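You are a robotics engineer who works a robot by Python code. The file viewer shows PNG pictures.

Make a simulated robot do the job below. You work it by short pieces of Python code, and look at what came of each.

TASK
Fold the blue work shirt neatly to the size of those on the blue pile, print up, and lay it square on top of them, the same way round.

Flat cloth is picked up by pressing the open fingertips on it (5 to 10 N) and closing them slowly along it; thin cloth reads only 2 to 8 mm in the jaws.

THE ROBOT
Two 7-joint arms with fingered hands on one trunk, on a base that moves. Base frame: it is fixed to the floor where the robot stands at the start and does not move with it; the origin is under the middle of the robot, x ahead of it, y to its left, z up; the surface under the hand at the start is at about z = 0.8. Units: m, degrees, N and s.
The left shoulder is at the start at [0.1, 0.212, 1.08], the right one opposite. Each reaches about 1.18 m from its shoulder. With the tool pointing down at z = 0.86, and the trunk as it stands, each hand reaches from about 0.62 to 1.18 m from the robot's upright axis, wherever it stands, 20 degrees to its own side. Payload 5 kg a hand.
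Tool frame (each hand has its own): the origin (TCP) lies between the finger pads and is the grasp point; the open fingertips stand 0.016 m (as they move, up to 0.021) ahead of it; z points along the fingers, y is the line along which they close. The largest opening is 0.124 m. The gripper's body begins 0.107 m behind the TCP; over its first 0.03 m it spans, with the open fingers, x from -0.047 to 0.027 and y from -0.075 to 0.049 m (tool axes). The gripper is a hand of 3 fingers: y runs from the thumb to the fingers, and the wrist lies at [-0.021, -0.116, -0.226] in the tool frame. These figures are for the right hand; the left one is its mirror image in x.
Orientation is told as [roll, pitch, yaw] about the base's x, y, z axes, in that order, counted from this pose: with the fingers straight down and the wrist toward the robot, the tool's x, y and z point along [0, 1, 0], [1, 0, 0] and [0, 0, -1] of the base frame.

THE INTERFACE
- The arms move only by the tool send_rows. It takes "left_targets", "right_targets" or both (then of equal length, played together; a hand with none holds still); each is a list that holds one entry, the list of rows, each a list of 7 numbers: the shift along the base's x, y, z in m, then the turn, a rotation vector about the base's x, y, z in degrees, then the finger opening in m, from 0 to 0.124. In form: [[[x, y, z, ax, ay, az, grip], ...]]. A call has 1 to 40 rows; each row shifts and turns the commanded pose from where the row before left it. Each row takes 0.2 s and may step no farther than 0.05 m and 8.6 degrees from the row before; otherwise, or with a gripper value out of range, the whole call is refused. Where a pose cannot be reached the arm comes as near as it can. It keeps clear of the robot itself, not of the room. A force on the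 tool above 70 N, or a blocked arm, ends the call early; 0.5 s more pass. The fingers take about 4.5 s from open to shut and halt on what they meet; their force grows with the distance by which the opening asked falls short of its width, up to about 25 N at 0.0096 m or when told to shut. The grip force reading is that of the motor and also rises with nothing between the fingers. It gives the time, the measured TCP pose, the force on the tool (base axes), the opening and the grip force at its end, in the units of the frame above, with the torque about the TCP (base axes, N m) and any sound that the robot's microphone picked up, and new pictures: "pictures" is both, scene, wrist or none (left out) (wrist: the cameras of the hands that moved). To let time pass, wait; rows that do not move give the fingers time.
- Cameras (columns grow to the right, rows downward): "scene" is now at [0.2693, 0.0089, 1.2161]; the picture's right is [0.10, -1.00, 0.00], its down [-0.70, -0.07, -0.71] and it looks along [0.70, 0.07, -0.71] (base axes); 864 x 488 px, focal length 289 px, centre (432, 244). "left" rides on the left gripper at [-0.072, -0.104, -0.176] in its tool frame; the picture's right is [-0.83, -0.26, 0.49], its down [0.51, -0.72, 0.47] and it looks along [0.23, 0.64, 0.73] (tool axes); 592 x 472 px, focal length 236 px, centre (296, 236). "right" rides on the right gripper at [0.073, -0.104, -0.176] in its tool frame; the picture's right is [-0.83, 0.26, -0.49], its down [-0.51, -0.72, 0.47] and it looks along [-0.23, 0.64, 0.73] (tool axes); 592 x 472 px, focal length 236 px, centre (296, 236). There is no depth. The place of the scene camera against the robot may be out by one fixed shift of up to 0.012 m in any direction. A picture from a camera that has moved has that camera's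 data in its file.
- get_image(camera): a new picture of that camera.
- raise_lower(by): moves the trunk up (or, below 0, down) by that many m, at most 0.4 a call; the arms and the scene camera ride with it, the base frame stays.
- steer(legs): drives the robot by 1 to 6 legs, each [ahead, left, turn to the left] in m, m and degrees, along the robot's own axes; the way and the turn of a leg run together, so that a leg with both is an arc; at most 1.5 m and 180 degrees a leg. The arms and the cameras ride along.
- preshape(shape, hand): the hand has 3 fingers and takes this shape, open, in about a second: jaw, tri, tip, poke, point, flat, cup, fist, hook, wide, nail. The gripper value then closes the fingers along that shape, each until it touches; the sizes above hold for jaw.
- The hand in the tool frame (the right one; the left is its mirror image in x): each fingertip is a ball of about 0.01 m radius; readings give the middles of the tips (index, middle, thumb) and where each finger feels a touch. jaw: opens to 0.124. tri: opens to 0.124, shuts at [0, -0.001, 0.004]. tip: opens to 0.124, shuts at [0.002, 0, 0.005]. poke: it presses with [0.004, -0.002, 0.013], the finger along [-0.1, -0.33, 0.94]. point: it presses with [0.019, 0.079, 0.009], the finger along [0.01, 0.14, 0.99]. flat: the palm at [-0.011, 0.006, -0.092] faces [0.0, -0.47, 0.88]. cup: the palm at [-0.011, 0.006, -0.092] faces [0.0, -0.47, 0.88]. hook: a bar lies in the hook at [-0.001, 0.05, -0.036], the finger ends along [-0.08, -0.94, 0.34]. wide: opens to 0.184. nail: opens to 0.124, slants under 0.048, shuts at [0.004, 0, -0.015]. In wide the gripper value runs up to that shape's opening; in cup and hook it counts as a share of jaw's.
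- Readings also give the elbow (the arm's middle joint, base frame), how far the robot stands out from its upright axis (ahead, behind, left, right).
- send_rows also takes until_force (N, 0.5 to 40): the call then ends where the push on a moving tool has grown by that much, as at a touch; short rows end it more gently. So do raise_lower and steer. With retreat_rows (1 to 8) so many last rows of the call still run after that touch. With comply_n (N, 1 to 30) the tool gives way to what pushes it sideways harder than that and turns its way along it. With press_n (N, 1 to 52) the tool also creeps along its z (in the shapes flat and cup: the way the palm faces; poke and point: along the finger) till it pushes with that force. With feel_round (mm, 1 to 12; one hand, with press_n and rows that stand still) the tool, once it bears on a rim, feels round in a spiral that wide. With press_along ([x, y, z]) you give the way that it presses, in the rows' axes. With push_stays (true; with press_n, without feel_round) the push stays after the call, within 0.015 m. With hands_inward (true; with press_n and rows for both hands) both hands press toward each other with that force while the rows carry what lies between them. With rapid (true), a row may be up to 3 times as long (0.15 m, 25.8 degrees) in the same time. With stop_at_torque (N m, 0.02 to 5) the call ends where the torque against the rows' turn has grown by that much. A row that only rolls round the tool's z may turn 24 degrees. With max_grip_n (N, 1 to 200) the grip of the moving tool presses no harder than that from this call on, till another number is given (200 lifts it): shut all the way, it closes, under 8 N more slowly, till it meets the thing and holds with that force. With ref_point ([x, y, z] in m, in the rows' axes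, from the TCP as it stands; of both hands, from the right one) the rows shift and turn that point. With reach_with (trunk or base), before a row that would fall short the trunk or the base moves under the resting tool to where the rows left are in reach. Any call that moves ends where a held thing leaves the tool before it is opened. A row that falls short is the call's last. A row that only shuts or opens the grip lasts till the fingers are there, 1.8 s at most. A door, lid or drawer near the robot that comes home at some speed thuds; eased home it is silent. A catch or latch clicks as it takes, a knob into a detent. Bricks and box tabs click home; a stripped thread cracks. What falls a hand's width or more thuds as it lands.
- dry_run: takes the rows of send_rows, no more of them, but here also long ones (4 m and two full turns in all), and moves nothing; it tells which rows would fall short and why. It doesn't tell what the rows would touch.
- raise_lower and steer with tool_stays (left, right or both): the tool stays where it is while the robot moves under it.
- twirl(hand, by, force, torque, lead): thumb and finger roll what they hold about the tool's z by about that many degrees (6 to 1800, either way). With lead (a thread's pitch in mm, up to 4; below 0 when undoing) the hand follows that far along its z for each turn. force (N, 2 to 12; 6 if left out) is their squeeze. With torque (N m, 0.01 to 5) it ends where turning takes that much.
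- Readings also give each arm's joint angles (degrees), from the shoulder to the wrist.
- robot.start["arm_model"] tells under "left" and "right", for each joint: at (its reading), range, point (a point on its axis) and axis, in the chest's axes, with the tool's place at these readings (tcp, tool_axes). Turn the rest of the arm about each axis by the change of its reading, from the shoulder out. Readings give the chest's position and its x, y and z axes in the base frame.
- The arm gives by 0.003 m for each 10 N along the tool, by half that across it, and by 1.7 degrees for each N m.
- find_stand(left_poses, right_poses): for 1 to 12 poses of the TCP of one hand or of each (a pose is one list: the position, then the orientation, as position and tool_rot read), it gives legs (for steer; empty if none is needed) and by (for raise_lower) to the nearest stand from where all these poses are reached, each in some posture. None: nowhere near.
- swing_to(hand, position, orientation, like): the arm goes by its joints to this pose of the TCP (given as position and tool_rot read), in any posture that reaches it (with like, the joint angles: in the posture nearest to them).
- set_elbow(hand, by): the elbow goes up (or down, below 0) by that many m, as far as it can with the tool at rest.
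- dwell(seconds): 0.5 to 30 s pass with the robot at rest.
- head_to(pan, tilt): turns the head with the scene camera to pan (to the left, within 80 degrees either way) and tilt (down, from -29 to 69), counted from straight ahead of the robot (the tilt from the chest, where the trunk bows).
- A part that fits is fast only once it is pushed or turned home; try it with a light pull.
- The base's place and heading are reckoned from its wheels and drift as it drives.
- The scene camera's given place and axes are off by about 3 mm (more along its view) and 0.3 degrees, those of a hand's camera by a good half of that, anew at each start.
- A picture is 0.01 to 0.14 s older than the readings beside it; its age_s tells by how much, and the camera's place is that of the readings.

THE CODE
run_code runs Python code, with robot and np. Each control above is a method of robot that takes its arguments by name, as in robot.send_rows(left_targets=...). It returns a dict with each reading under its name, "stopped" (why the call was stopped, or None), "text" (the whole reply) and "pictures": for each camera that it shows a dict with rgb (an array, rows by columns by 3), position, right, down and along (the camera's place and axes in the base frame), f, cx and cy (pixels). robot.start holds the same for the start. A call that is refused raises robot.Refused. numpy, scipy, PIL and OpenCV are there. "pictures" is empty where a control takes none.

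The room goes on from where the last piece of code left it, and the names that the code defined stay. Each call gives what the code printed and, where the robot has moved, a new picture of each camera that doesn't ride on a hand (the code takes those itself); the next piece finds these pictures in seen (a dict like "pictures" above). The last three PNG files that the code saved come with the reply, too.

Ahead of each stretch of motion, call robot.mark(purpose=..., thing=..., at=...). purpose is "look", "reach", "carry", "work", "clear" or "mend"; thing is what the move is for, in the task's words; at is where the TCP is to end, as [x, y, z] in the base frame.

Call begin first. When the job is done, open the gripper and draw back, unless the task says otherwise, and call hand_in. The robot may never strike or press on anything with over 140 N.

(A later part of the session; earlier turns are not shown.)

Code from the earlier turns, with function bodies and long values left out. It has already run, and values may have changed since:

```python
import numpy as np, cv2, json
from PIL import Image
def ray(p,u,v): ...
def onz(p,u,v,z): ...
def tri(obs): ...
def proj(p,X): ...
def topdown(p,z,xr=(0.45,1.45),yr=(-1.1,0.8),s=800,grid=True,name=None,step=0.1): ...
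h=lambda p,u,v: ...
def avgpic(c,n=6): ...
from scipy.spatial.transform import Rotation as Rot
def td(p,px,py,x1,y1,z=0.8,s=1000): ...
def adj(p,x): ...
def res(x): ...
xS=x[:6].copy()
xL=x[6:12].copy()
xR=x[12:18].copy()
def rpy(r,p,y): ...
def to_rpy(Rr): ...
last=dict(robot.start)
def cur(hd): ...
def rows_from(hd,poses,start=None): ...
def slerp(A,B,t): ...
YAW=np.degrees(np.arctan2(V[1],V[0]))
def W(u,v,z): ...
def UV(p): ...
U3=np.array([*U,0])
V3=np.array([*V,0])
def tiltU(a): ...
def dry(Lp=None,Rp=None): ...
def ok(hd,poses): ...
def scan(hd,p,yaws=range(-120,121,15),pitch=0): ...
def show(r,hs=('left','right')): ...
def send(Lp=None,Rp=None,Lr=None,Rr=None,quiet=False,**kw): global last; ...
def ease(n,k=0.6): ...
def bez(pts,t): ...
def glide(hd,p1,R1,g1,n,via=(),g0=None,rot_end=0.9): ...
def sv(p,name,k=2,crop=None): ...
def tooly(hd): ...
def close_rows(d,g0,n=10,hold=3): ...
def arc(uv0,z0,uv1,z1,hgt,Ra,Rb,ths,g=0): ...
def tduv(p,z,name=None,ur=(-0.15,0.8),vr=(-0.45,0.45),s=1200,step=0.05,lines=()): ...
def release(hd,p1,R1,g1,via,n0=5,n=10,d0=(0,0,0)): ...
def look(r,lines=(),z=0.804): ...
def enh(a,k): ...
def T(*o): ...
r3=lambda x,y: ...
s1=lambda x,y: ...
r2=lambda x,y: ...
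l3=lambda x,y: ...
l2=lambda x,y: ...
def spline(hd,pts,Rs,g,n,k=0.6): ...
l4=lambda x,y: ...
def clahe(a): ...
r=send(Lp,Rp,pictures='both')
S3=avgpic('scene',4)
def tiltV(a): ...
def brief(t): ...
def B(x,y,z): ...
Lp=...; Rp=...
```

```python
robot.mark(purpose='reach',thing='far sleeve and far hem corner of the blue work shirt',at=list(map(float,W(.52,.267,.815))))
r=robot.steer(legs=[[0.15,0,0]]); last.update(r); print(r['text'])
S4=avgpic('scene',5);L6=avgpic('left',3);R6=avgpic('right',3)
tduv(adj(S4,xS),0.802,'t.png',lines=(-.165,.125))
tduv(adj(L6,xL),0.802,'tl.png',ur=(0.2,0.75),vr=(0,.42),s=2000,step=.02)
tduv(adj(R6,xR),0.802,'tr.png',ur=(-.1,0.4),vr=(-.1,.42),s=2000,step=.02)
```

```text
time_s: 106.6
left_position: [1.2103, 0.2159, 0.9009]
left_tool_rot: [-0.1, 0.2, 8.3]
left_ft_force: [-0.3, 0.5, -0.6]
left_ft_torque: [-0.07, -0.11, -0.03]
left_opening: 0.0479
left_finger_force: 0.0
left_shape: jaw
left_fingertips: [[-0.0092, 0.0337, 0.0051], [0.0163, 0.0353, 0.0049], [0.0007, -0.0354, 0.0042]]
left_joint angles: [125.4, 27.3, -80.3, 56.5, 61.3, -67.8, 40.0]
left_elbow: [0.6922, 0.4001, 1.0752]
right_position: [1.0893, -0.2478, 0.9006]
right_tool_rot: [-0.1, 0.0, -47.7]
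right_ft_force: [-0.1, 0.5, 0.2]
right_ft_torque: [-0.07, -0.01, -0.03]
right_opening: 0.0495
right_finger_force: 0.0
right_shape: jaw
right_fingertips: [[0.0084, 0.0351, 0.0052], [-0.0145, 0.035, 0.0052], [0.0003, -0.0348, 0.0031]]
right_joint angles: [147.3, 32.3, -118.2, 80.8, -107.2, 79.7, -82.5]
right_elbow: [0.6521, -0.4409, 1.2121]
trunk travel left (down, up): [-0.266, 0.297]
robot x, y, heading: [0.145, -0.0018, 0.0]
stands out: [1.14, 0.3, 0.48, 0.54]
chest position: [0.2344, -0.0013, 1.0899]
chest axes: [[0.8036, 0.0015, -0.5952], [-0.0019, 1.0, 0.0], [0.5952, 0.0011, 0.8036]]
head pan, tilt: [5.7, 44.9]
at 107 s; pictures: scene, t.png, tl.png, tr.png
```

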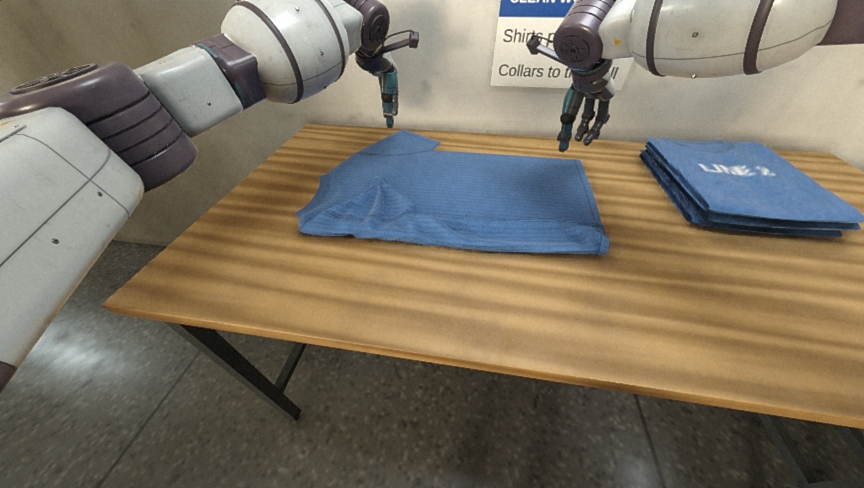

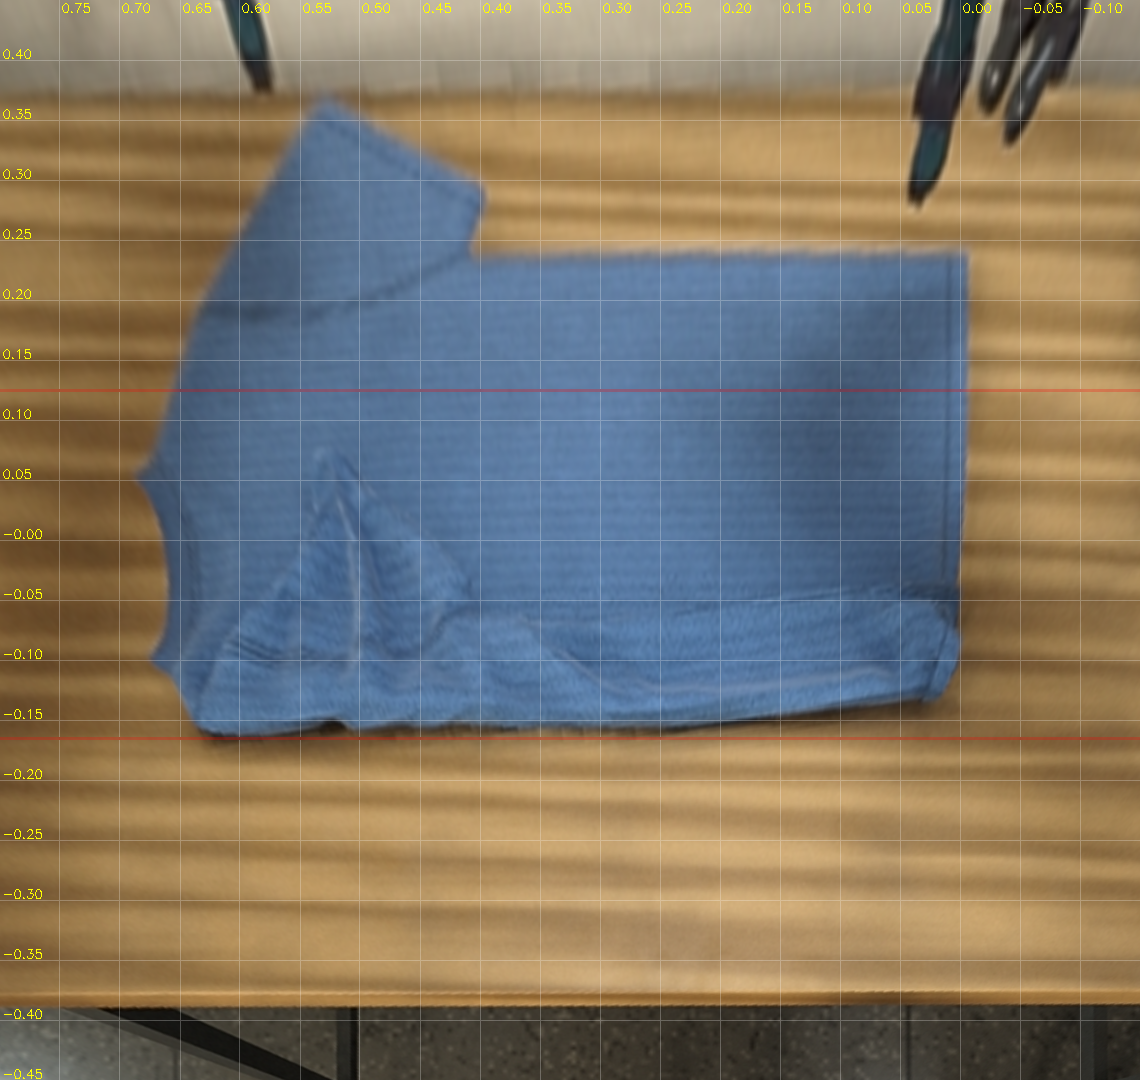

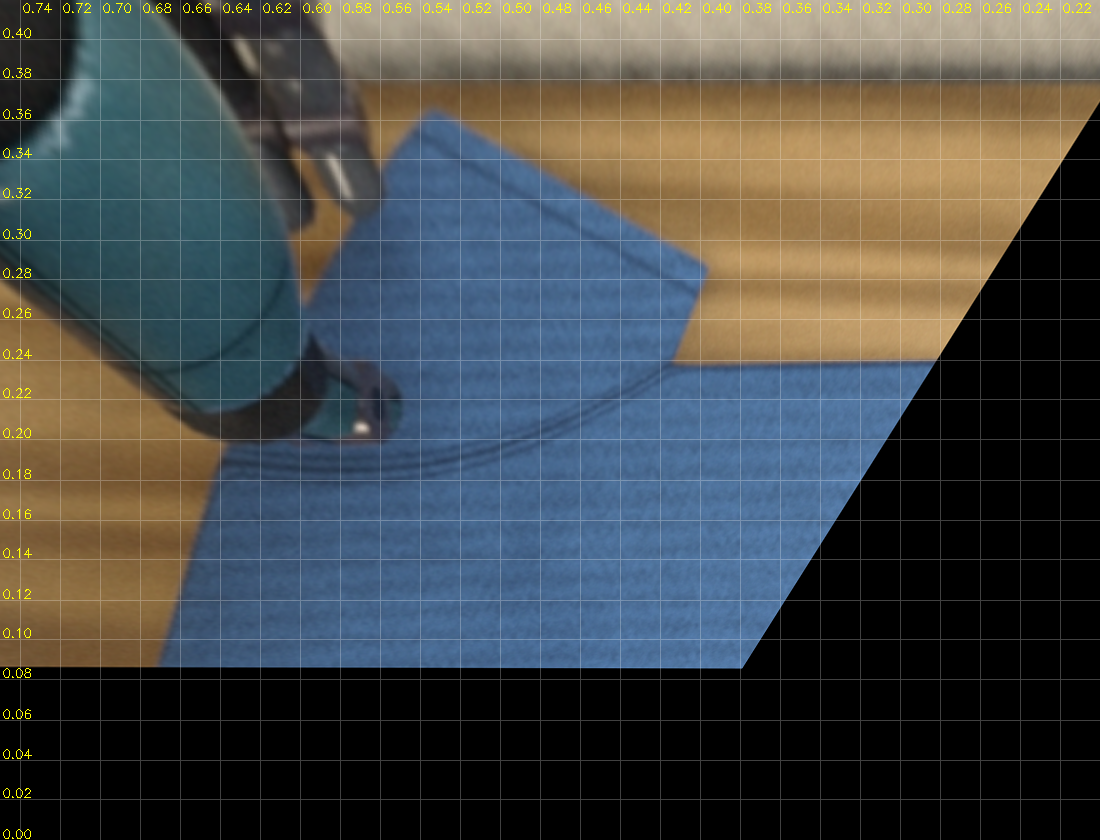

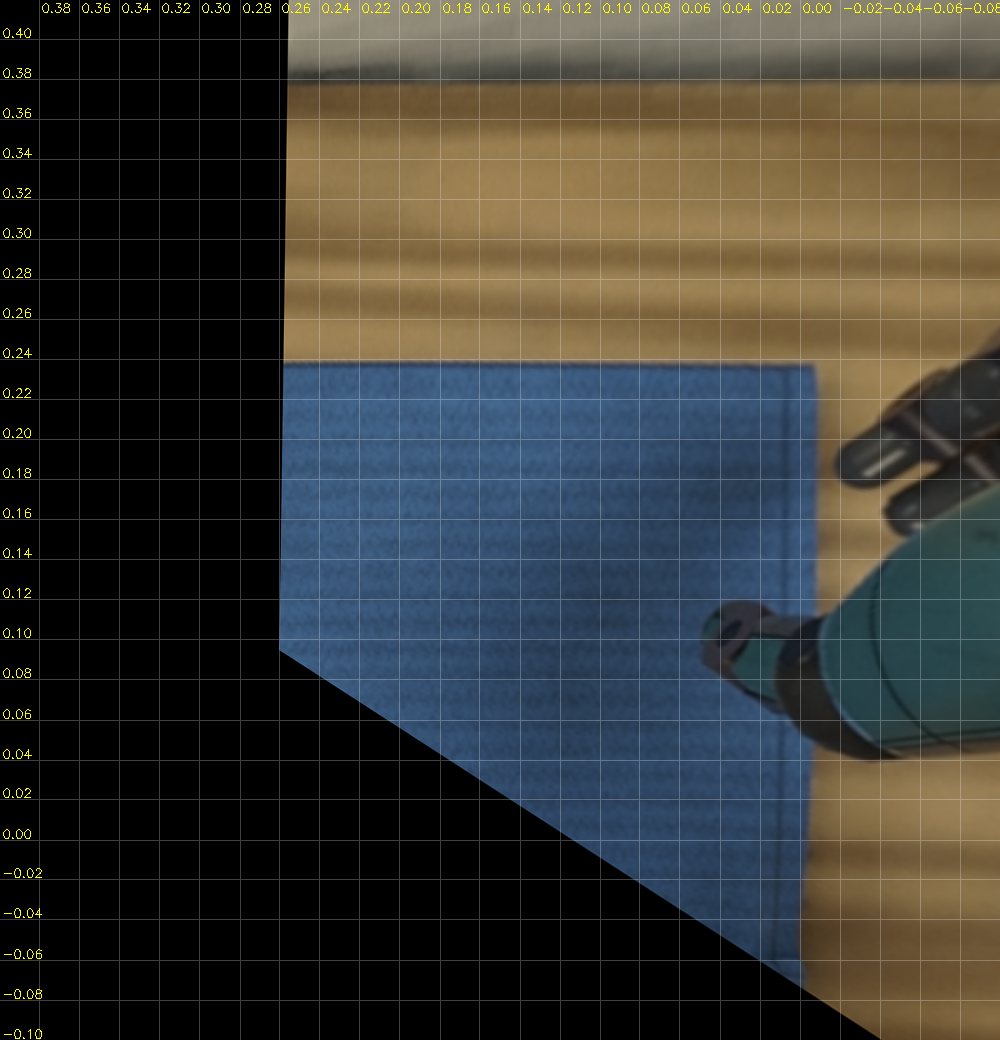

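```python
tL=W(.522,.267,.8195); tR=W(.035,.199,.8195)
RL=rpy(0,-1,YAW); RR=rpy(0,-1,-48.4)
Lp=glide('left',tL,RL,.05,10,via=[tL+[0,0,.06]],rot_end=.7)
Rp=glide('right',tR,RR,.047,10,via=[tR+[0,0,.06]],rot_end=.7)
print(brief(dry(Lp,Rp)))
r=send(Lp,Rp)
r=send(Lr=[[0,0,-.0025,0,0,0,.05]]*2+[[0,0,0,0,0,0,.05]]*3,Rr=[[0,0,-.0025,0,0,0,.047]]*2+[[0,0,0,0,0,0,.047]]*3,press_n=9,pictures='both')
a=np.hstack([r['pictures']['left']['rgb'][180:400,200:450],r['pictures']['right']['rgb'][180:400,150:400]])
Image.fromarray(enh(a,3.4)).save('a.png')
```

```text
['every row is in reach']
t 109.0 stopped None
left [1.2533, 0.2062, 0.8188] uv [0.5218 0.2672] [0.1, -1.1, -3.3] F [0.1, 0.5, -0.8] open 0.0479 ff 0.1 tips [[-0.0092, 0.0337, 0.0051], [0.0163, 0.0353, 0.0049], [0.0007, -0.0354, 0.0042]]
right [1.1577, -0.2758, 0.8187] uv [0.035 0.2  ] [-0.2, -1.1, -48.2] F [-0.1, 0.3, -0.3] open 0.0479 ff 0.1 tips [[0.0076, 0.032, 0.0048], [-0.0156, 0.0328, 0.0054], [0.0004, -0.034, 0.0033]]
t 110.3 stopped None
left [1.2526, 0.2068, 0.8142] uv [0.5223 0.2665] [-0.1, -0.8, -3.4] F [0.8, 0.8, 9.6] open 0.0508 ff 0.0 tips [[-0.0092, 0.0337, 0.0051], [0.0163, 0.0353, 0.0049], [0.0005, -0.0344, 0.004]]
right [1.1567, -0.2756, 0.8144] uv [0.0352 0.199 ] [0.1, -0.7, -48.3] F [0.9, 0.1, 10.3] open 0.0469 ff 0.0 tips [[0.0076, 0.032, 0.0048], [-0.0156, 0.0328, 0.0054], [-0.0002, -0.0343, 0.004]]
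at 110 s; pictures: scene, a.png
```

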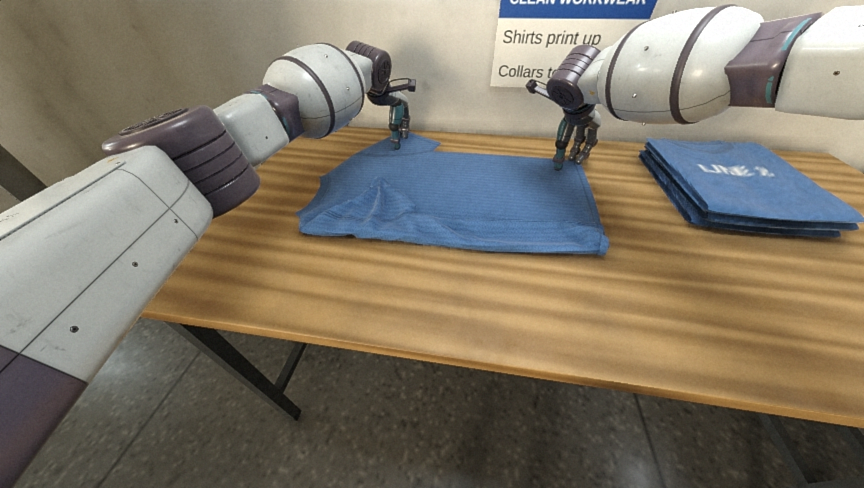

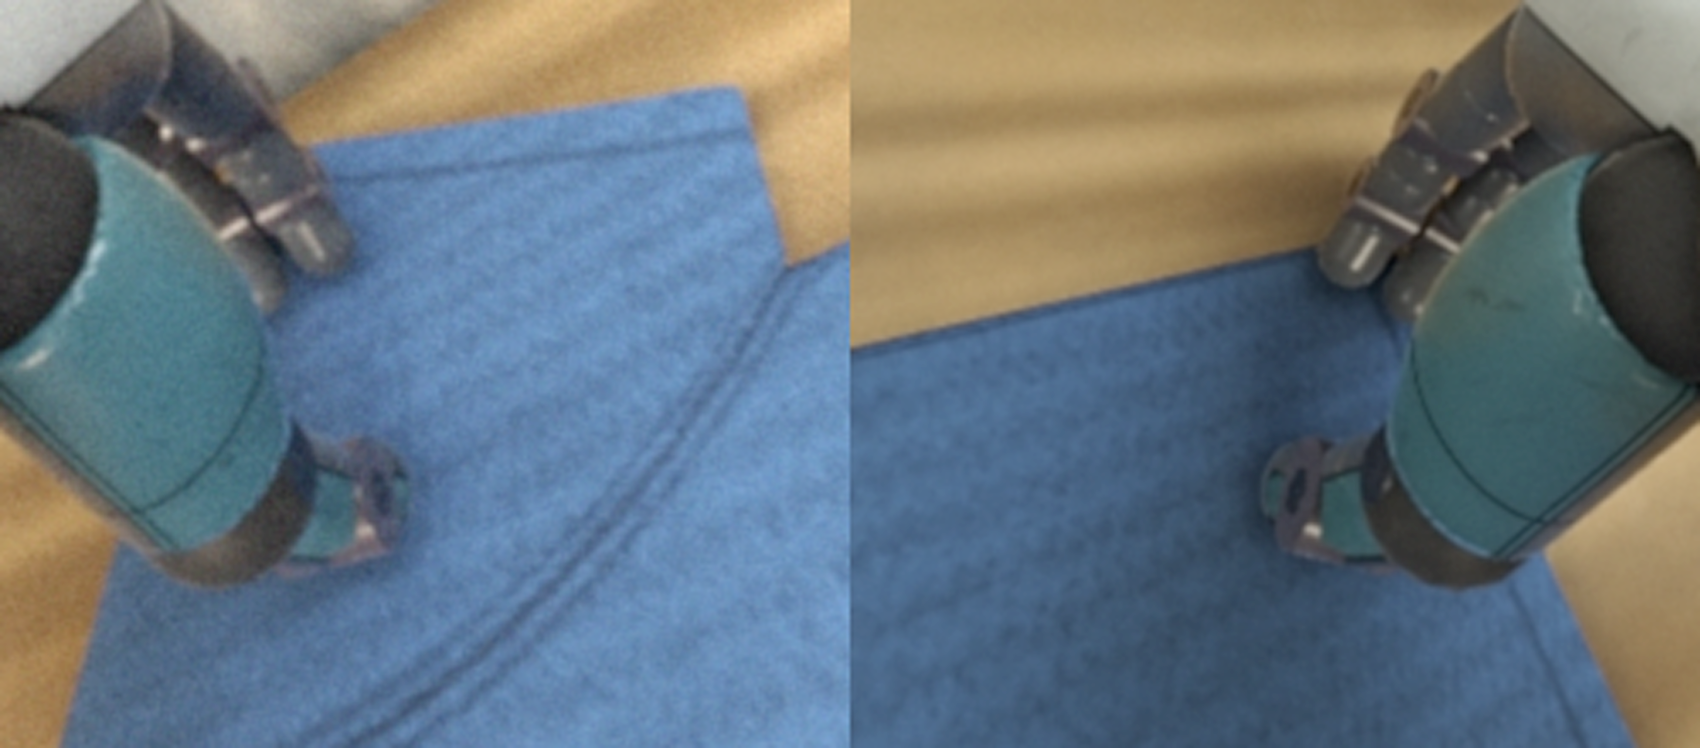

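```python
r=send(Lr=close_rows(-tooly('left')*.027,.05,n=12),Rr=close_rows(-tooly('right')*.026,.047,n=12),press_n=9,pictures='both')
a=np.hstack([r['pictures']['left']['rgb'][180:400,200:450],r['pictures']['right']['rgb'][180:400,150:400]])
Image.fromarray(enh(a,3.4)).save('a.png')
Image.fromarray(enh(r['pictures']['scene']['rgb'][110:260,290:620],5)).save('b.png')
```

```text
t 113.8 stopped None
left [1.2272, 0.2073, 0.8125] uv [0.5214 0.2411] [-0.2, -1.7, -3.2] F [2.4, 1.3, 9.1] open 0.0056 ff 24.4 tips [[-0.0096, 0.0117, 0.0042], [0.0157, 0.0068, 0.0027], [-0.0019, -0.0063, 0.0014]]
right [1.1406, -0.258, 0.8122] uv [0.0518 0.1819] [0.2, -1.5, -48.3] F [-0.7, -3.1, 10.3] open 0.004 ff 25.0 tips [[0.0088, 0.0106, 0.004], [-0.0154, 0.0061, 0.0019], [-0.0002, -0.0003, -0.0006]]
at 114 s; pictures: scene, a.png, b.png
```

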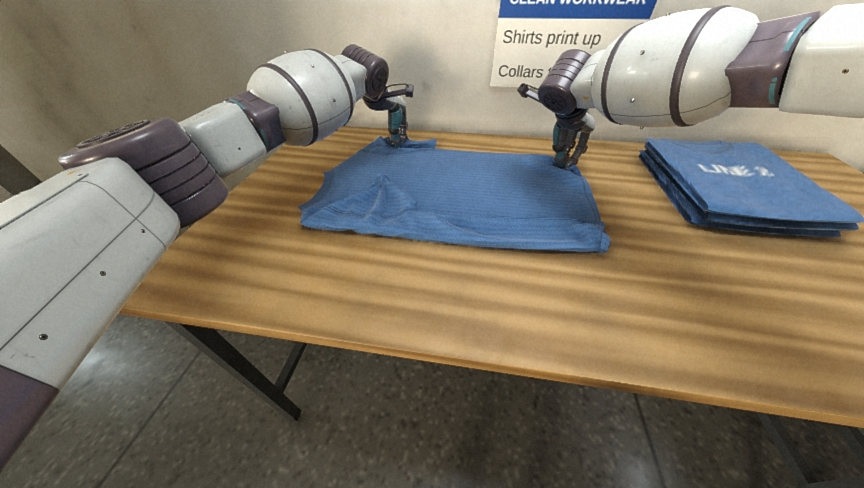

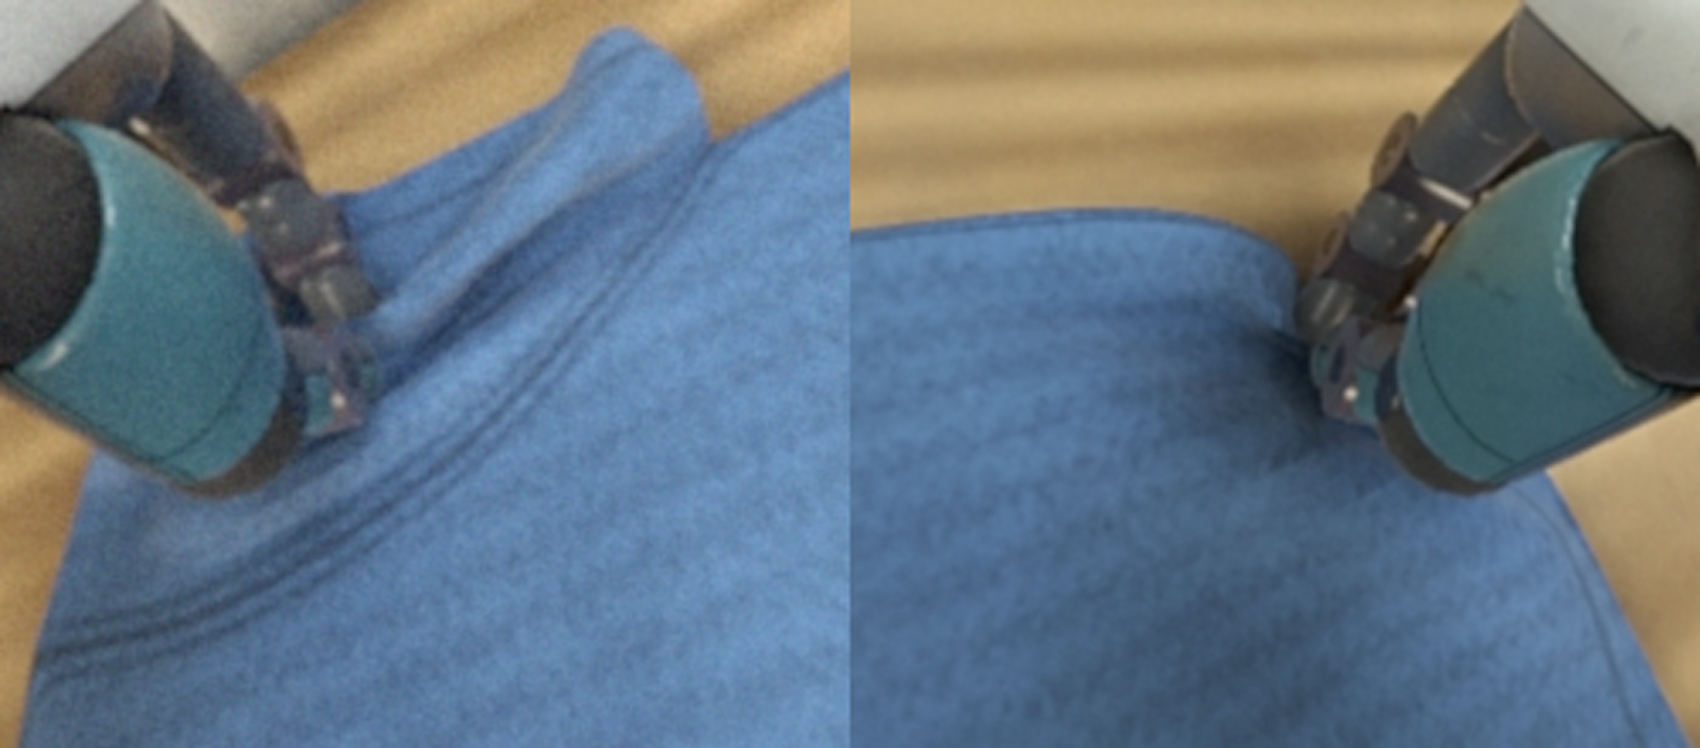

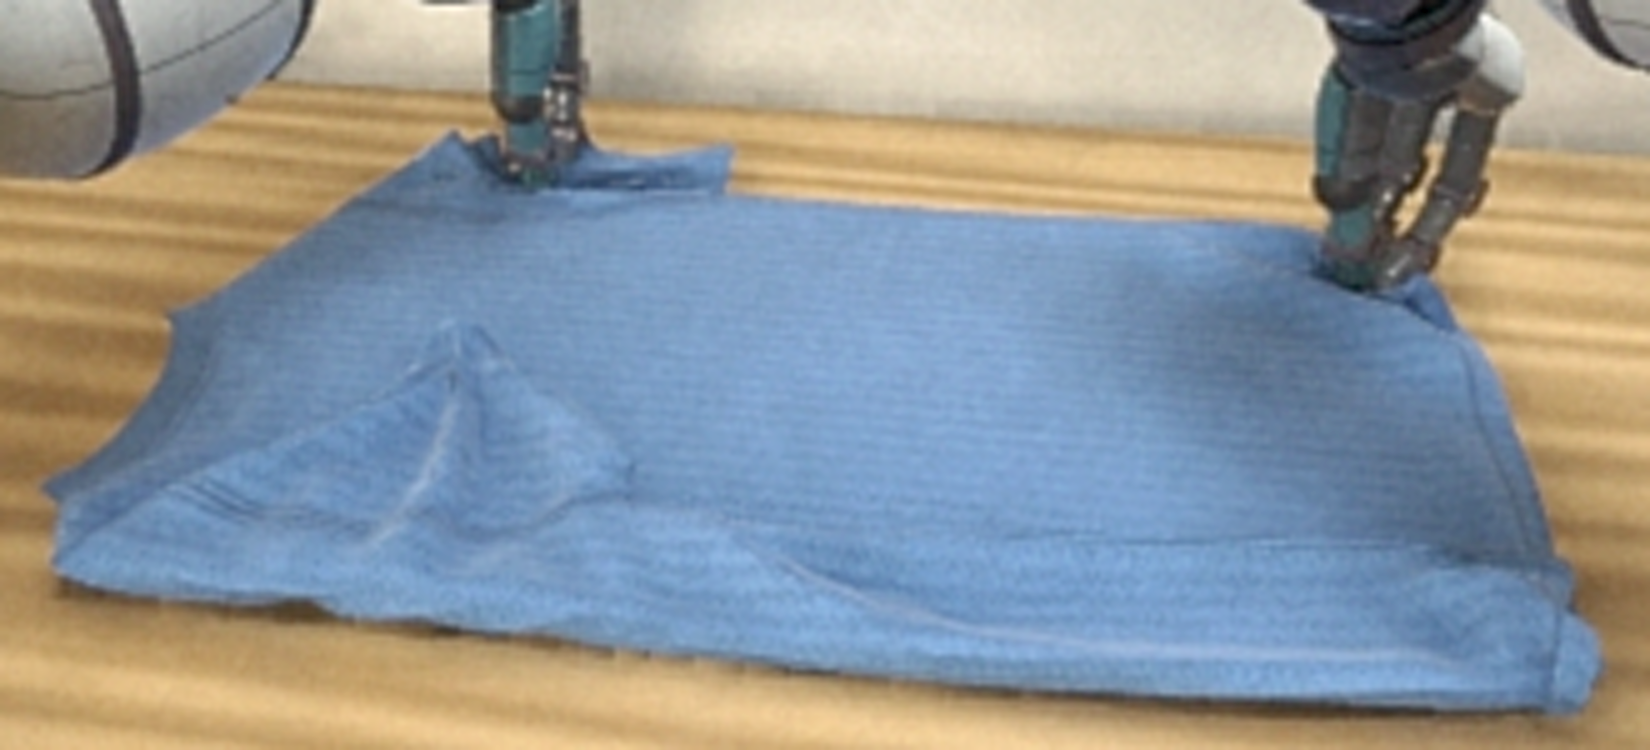

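```python
S4=avgpic('scene',4)
tduv(adj(S4,xS),0.802,'t.png',lines=(-.165,.125))
R6=avgpic('right',4)
Image.fromarray(enh(R6['rgb'][220:350,220:370],9)).save('a.png')
Image.fromarray(enh(S4['rgb'][135:195,530:610],16)).save('b.png')
```

```text
at 114 s; pictures: t.png, a.png, b.png
```

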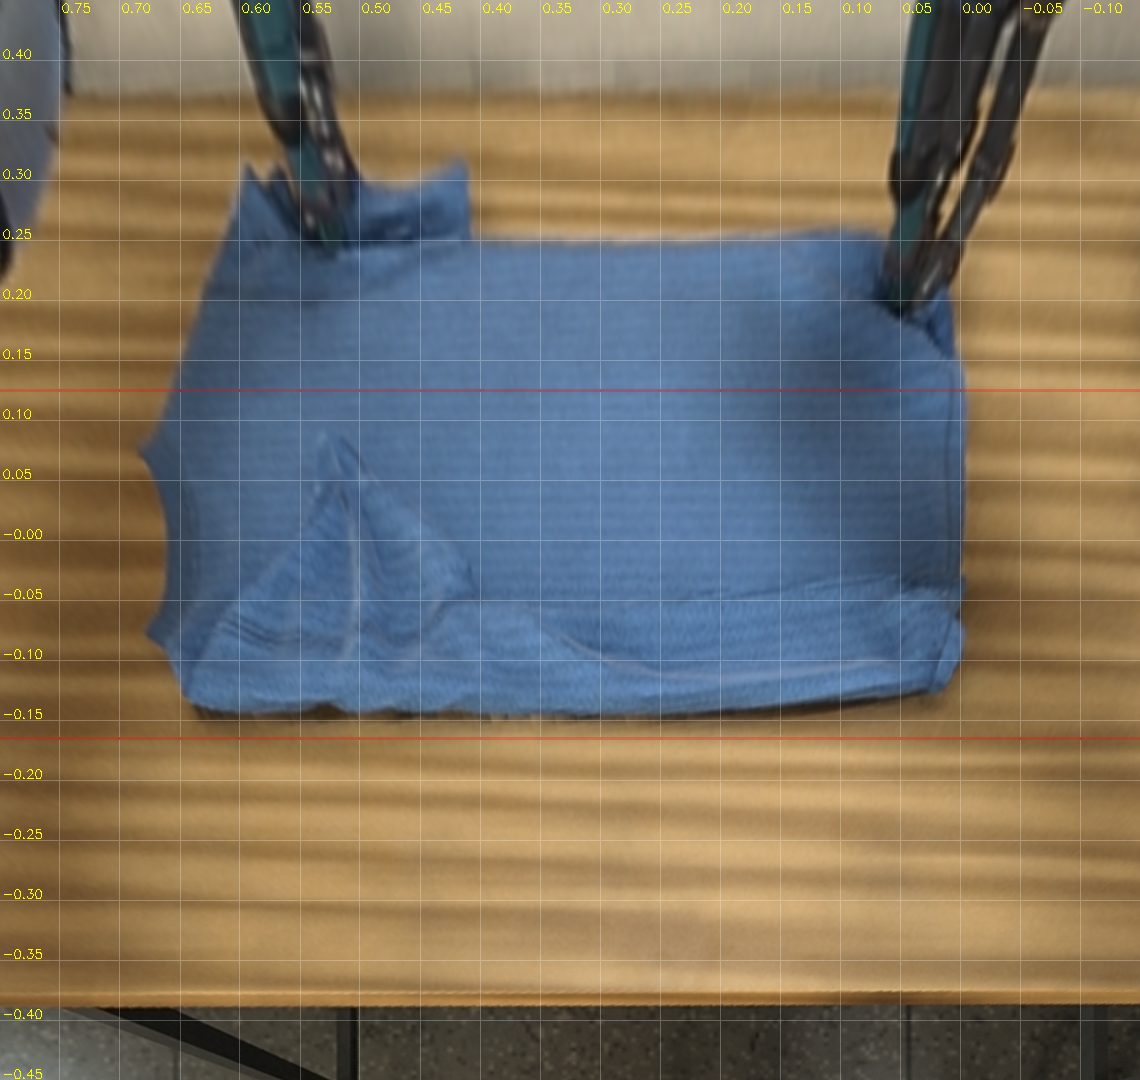

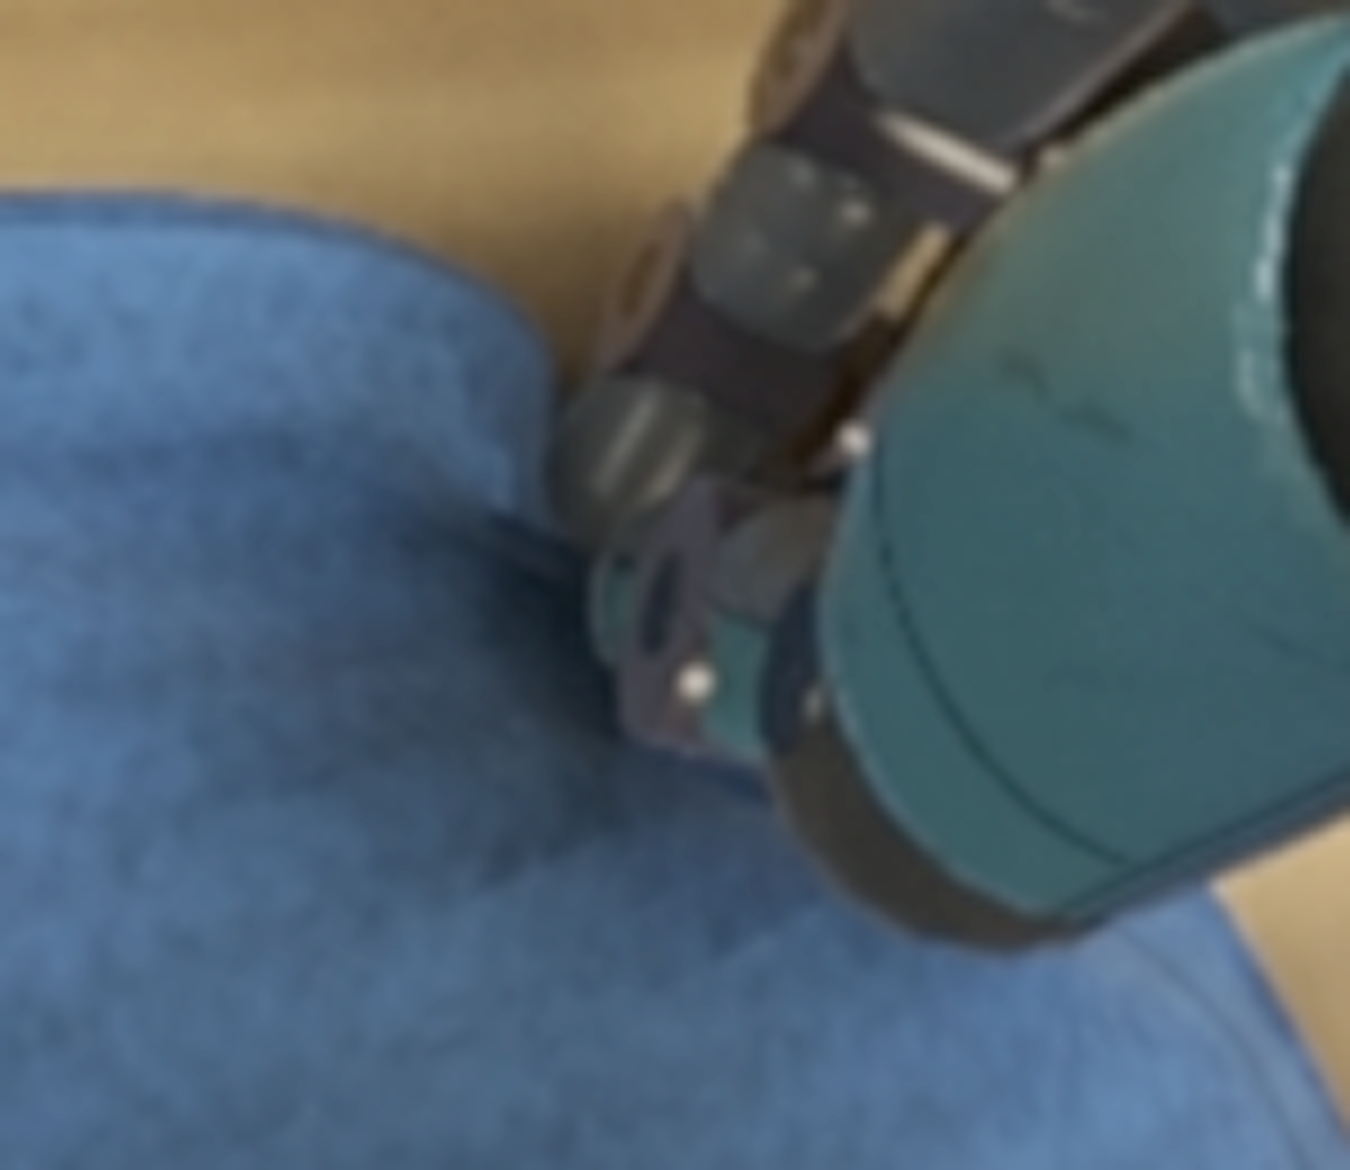

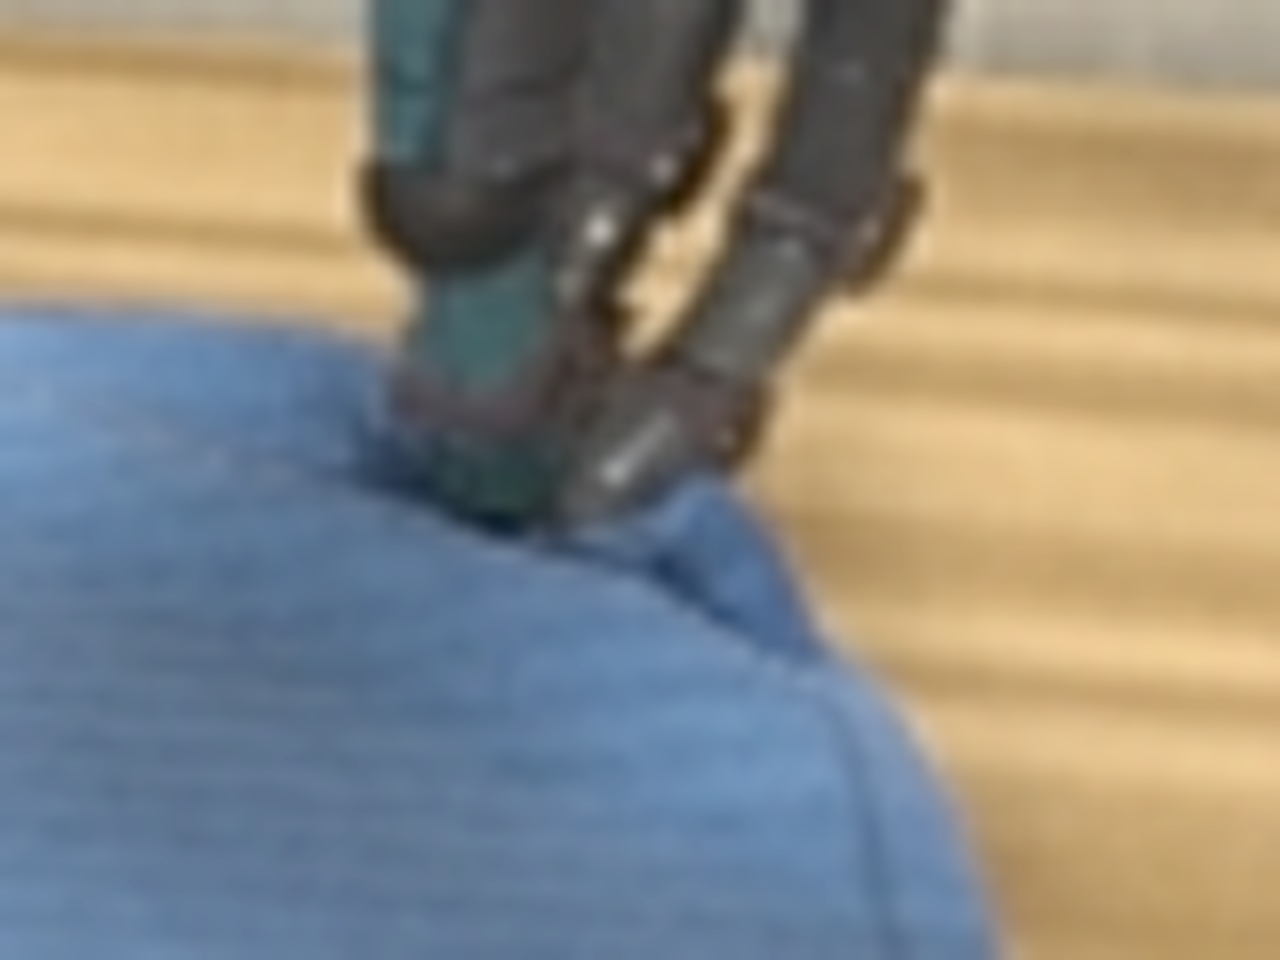

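```python
pl,Rl=cur('left');pr,Rr_=cur('right'); ul,ur=UV(pl),UV(pr)
ths=np.pi*ease(22,0.7)
AL=arc(ul,.8135,(.520,.025),.842,.092,Rl,tiltU(-30)*rpy(0,0,YAW),ths)
AR=arc(ur,.8135,(.054,.100),.830,.034,Rr_,tiltU(-25)*rpy(0,0,25),ths)
print(brief(dry(AL,AR)))
robot.mark(purpose='work',thing='fold the far side of the blue work shirt inward',at=list(map(float,AL[-1][0])))
r=send(AL[:12],AR[:12],pictures='both')
a=np.hstack([r['pictures']['left']['rgb'][150:472,200:520],r['pictures']['right']['rgb'][150:472,80:400]])
Image.fromarray(enh(a,2.7)).save('a.png')
Image.fromarray(enh(r['pictures']['scene']['rgb'][100:260,290:620],5)).save('b.png')
```

```text
['every row is in reach']
t 116.6 stopped stopped in row 10 (right hand): the held thing left the tool; the commanded pose is now the measured one
left [1.1488, 0.2117, 0.9059] uv [0.5212 0.1626] [0.2, -12.5, -3.2] F [-0.8, -0.1, -1.0] open 0.0013 ff 25.2 tips [[-0.0099, 0.0113, 0.0055], [0.0145, 0.0056, 0.0023], [-0.002, -0.006, 0.0024]]
right [1.1112, -0.2544, 0.8463] uv [0.0537 0.1523] [-1.6, -11.3, -18.8] F [-0.1, -0.2, -0.1] open 0.0 ff 2.8 tips [[0.0089, 0.0105, 0.0054], [-0.0165, 0.0049, 0.0033], [-0.0005, -0.0017, -0.0008]]
at 117 s; pictures: scene, a.png, b.png
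```

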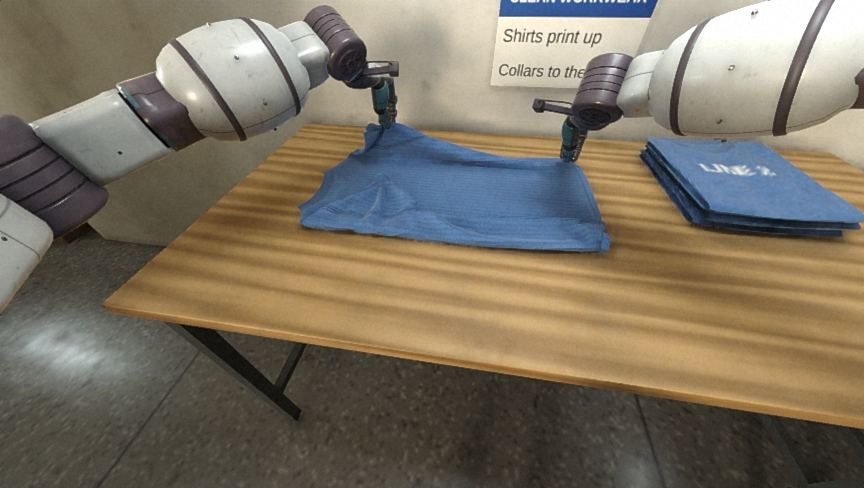

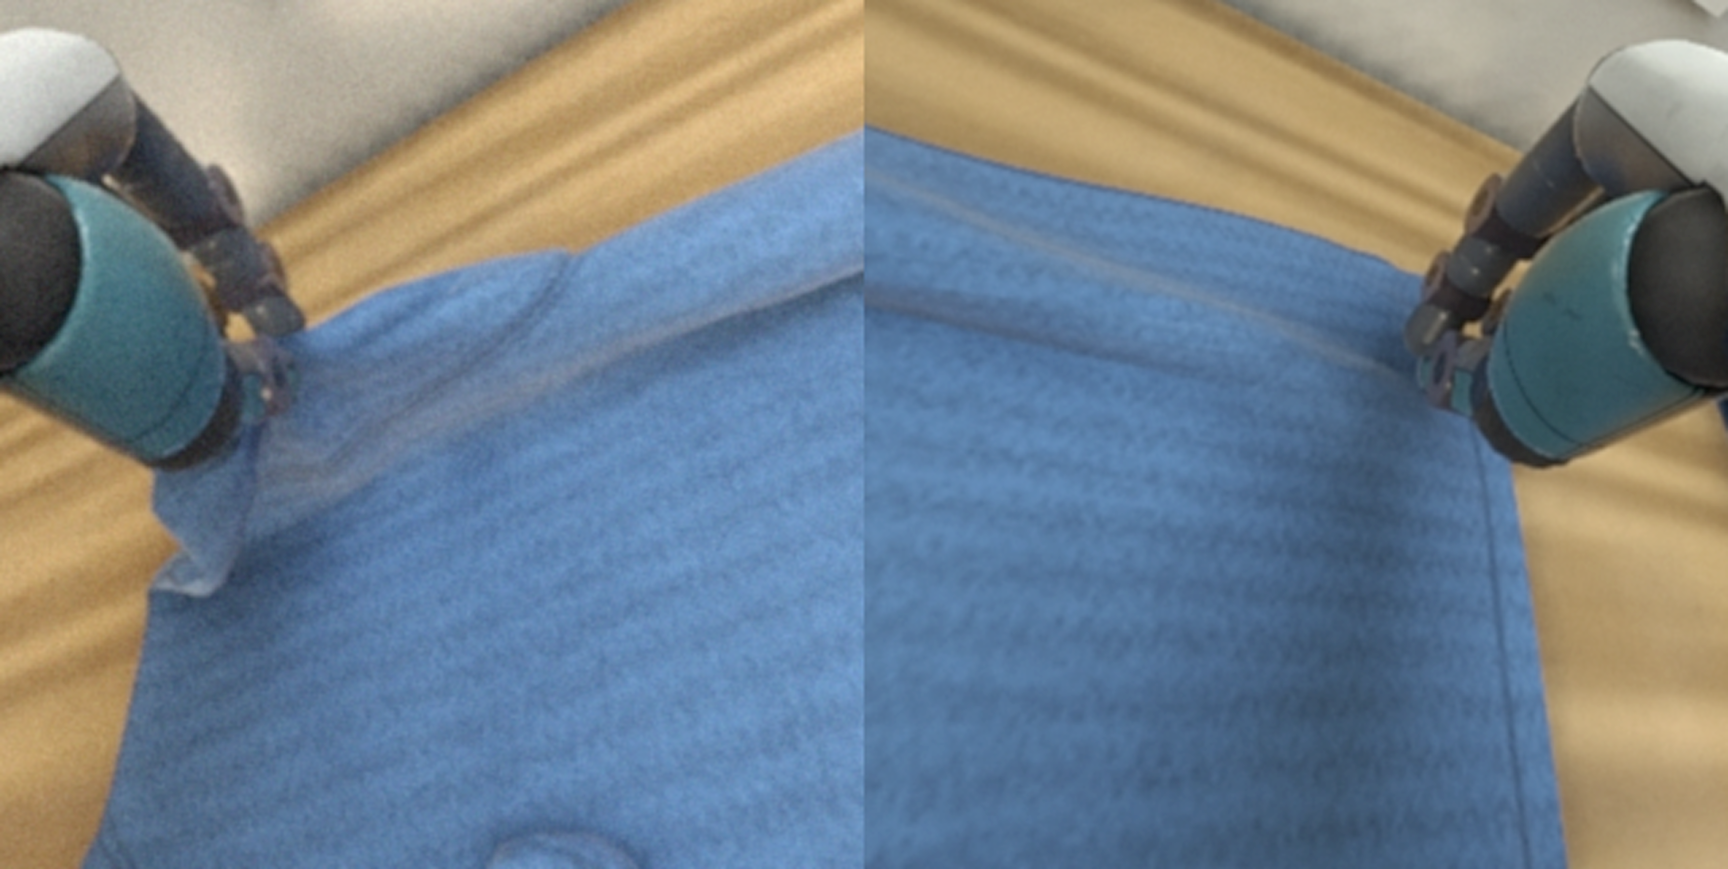

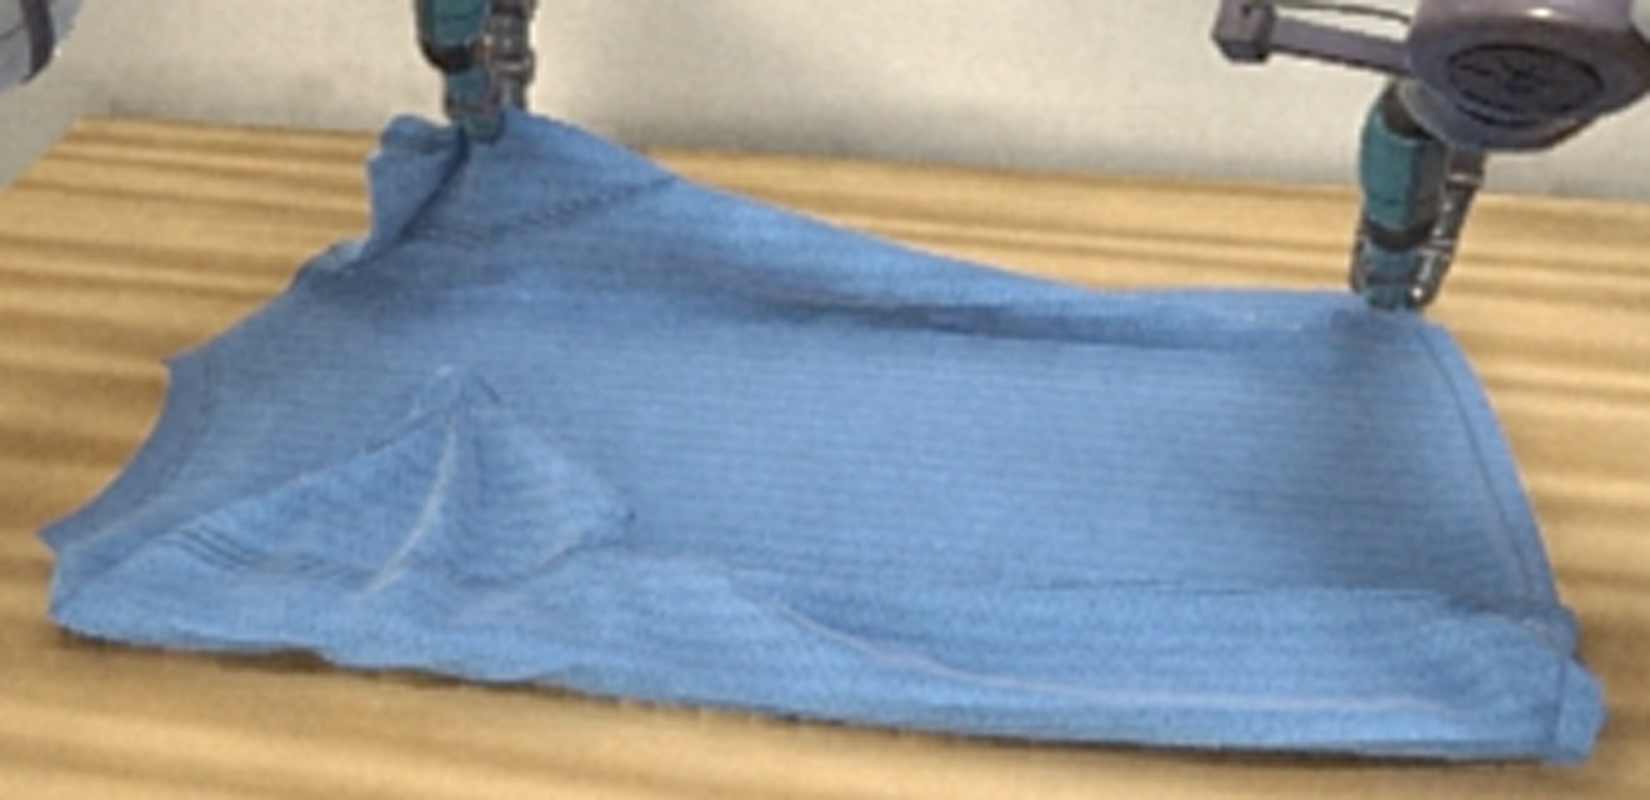

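```python
R7=avgpic('right',3); S5=avgpic('scene',3)
robot.mark(purpose='mend',thing='take the far hem corner of the blue work shirt again',at=list(map(float,W(.02,.22,.875))))
Rp=glide('right',W(.02,.22,.875),rpy(0,0,-20),.05,9,via=[W(.05,.16,.88)])
r=send(Rp=Rp,pictures='both')
R8=avgpic('right',5); S6=avgpic('scene',5)
Image.fromarray(enh(R8['rgb'][170:400,80:360],5)).save('a.png')
Image.fromarray(enh(S6['rgb'][130:195,480:610],12)).save('b.png')
a=tduv(adj(R8,xR),0.81,ur=(-.04,0.26),vr=(0.08,.32),s=2600,step=.02)
b=tduv(adj(S6,xS),0.81,ur=(-.04,0.26),vr=(0.08,.32),s=2600,step=.02)
Image.fromarray(enh(np.hstack([a,b]),1)).save('c.png')
```

```text
t 119.7 stopped None
right [1.1764, -0.292, 0.8746] uv [0.0199 0.2196] [0.0, 0.0, -20.1] F [-0.5, 0.0, -0.2] open 0.0492 ff 0.1 tips [[0.0092, 0.0348, 0.0058], [-0.0159, 0.0349, 0.0049], [0.0002, -0.0358, 0.0042]]
at 120 s; pictures: scene, a.png, b.png, c.png
```

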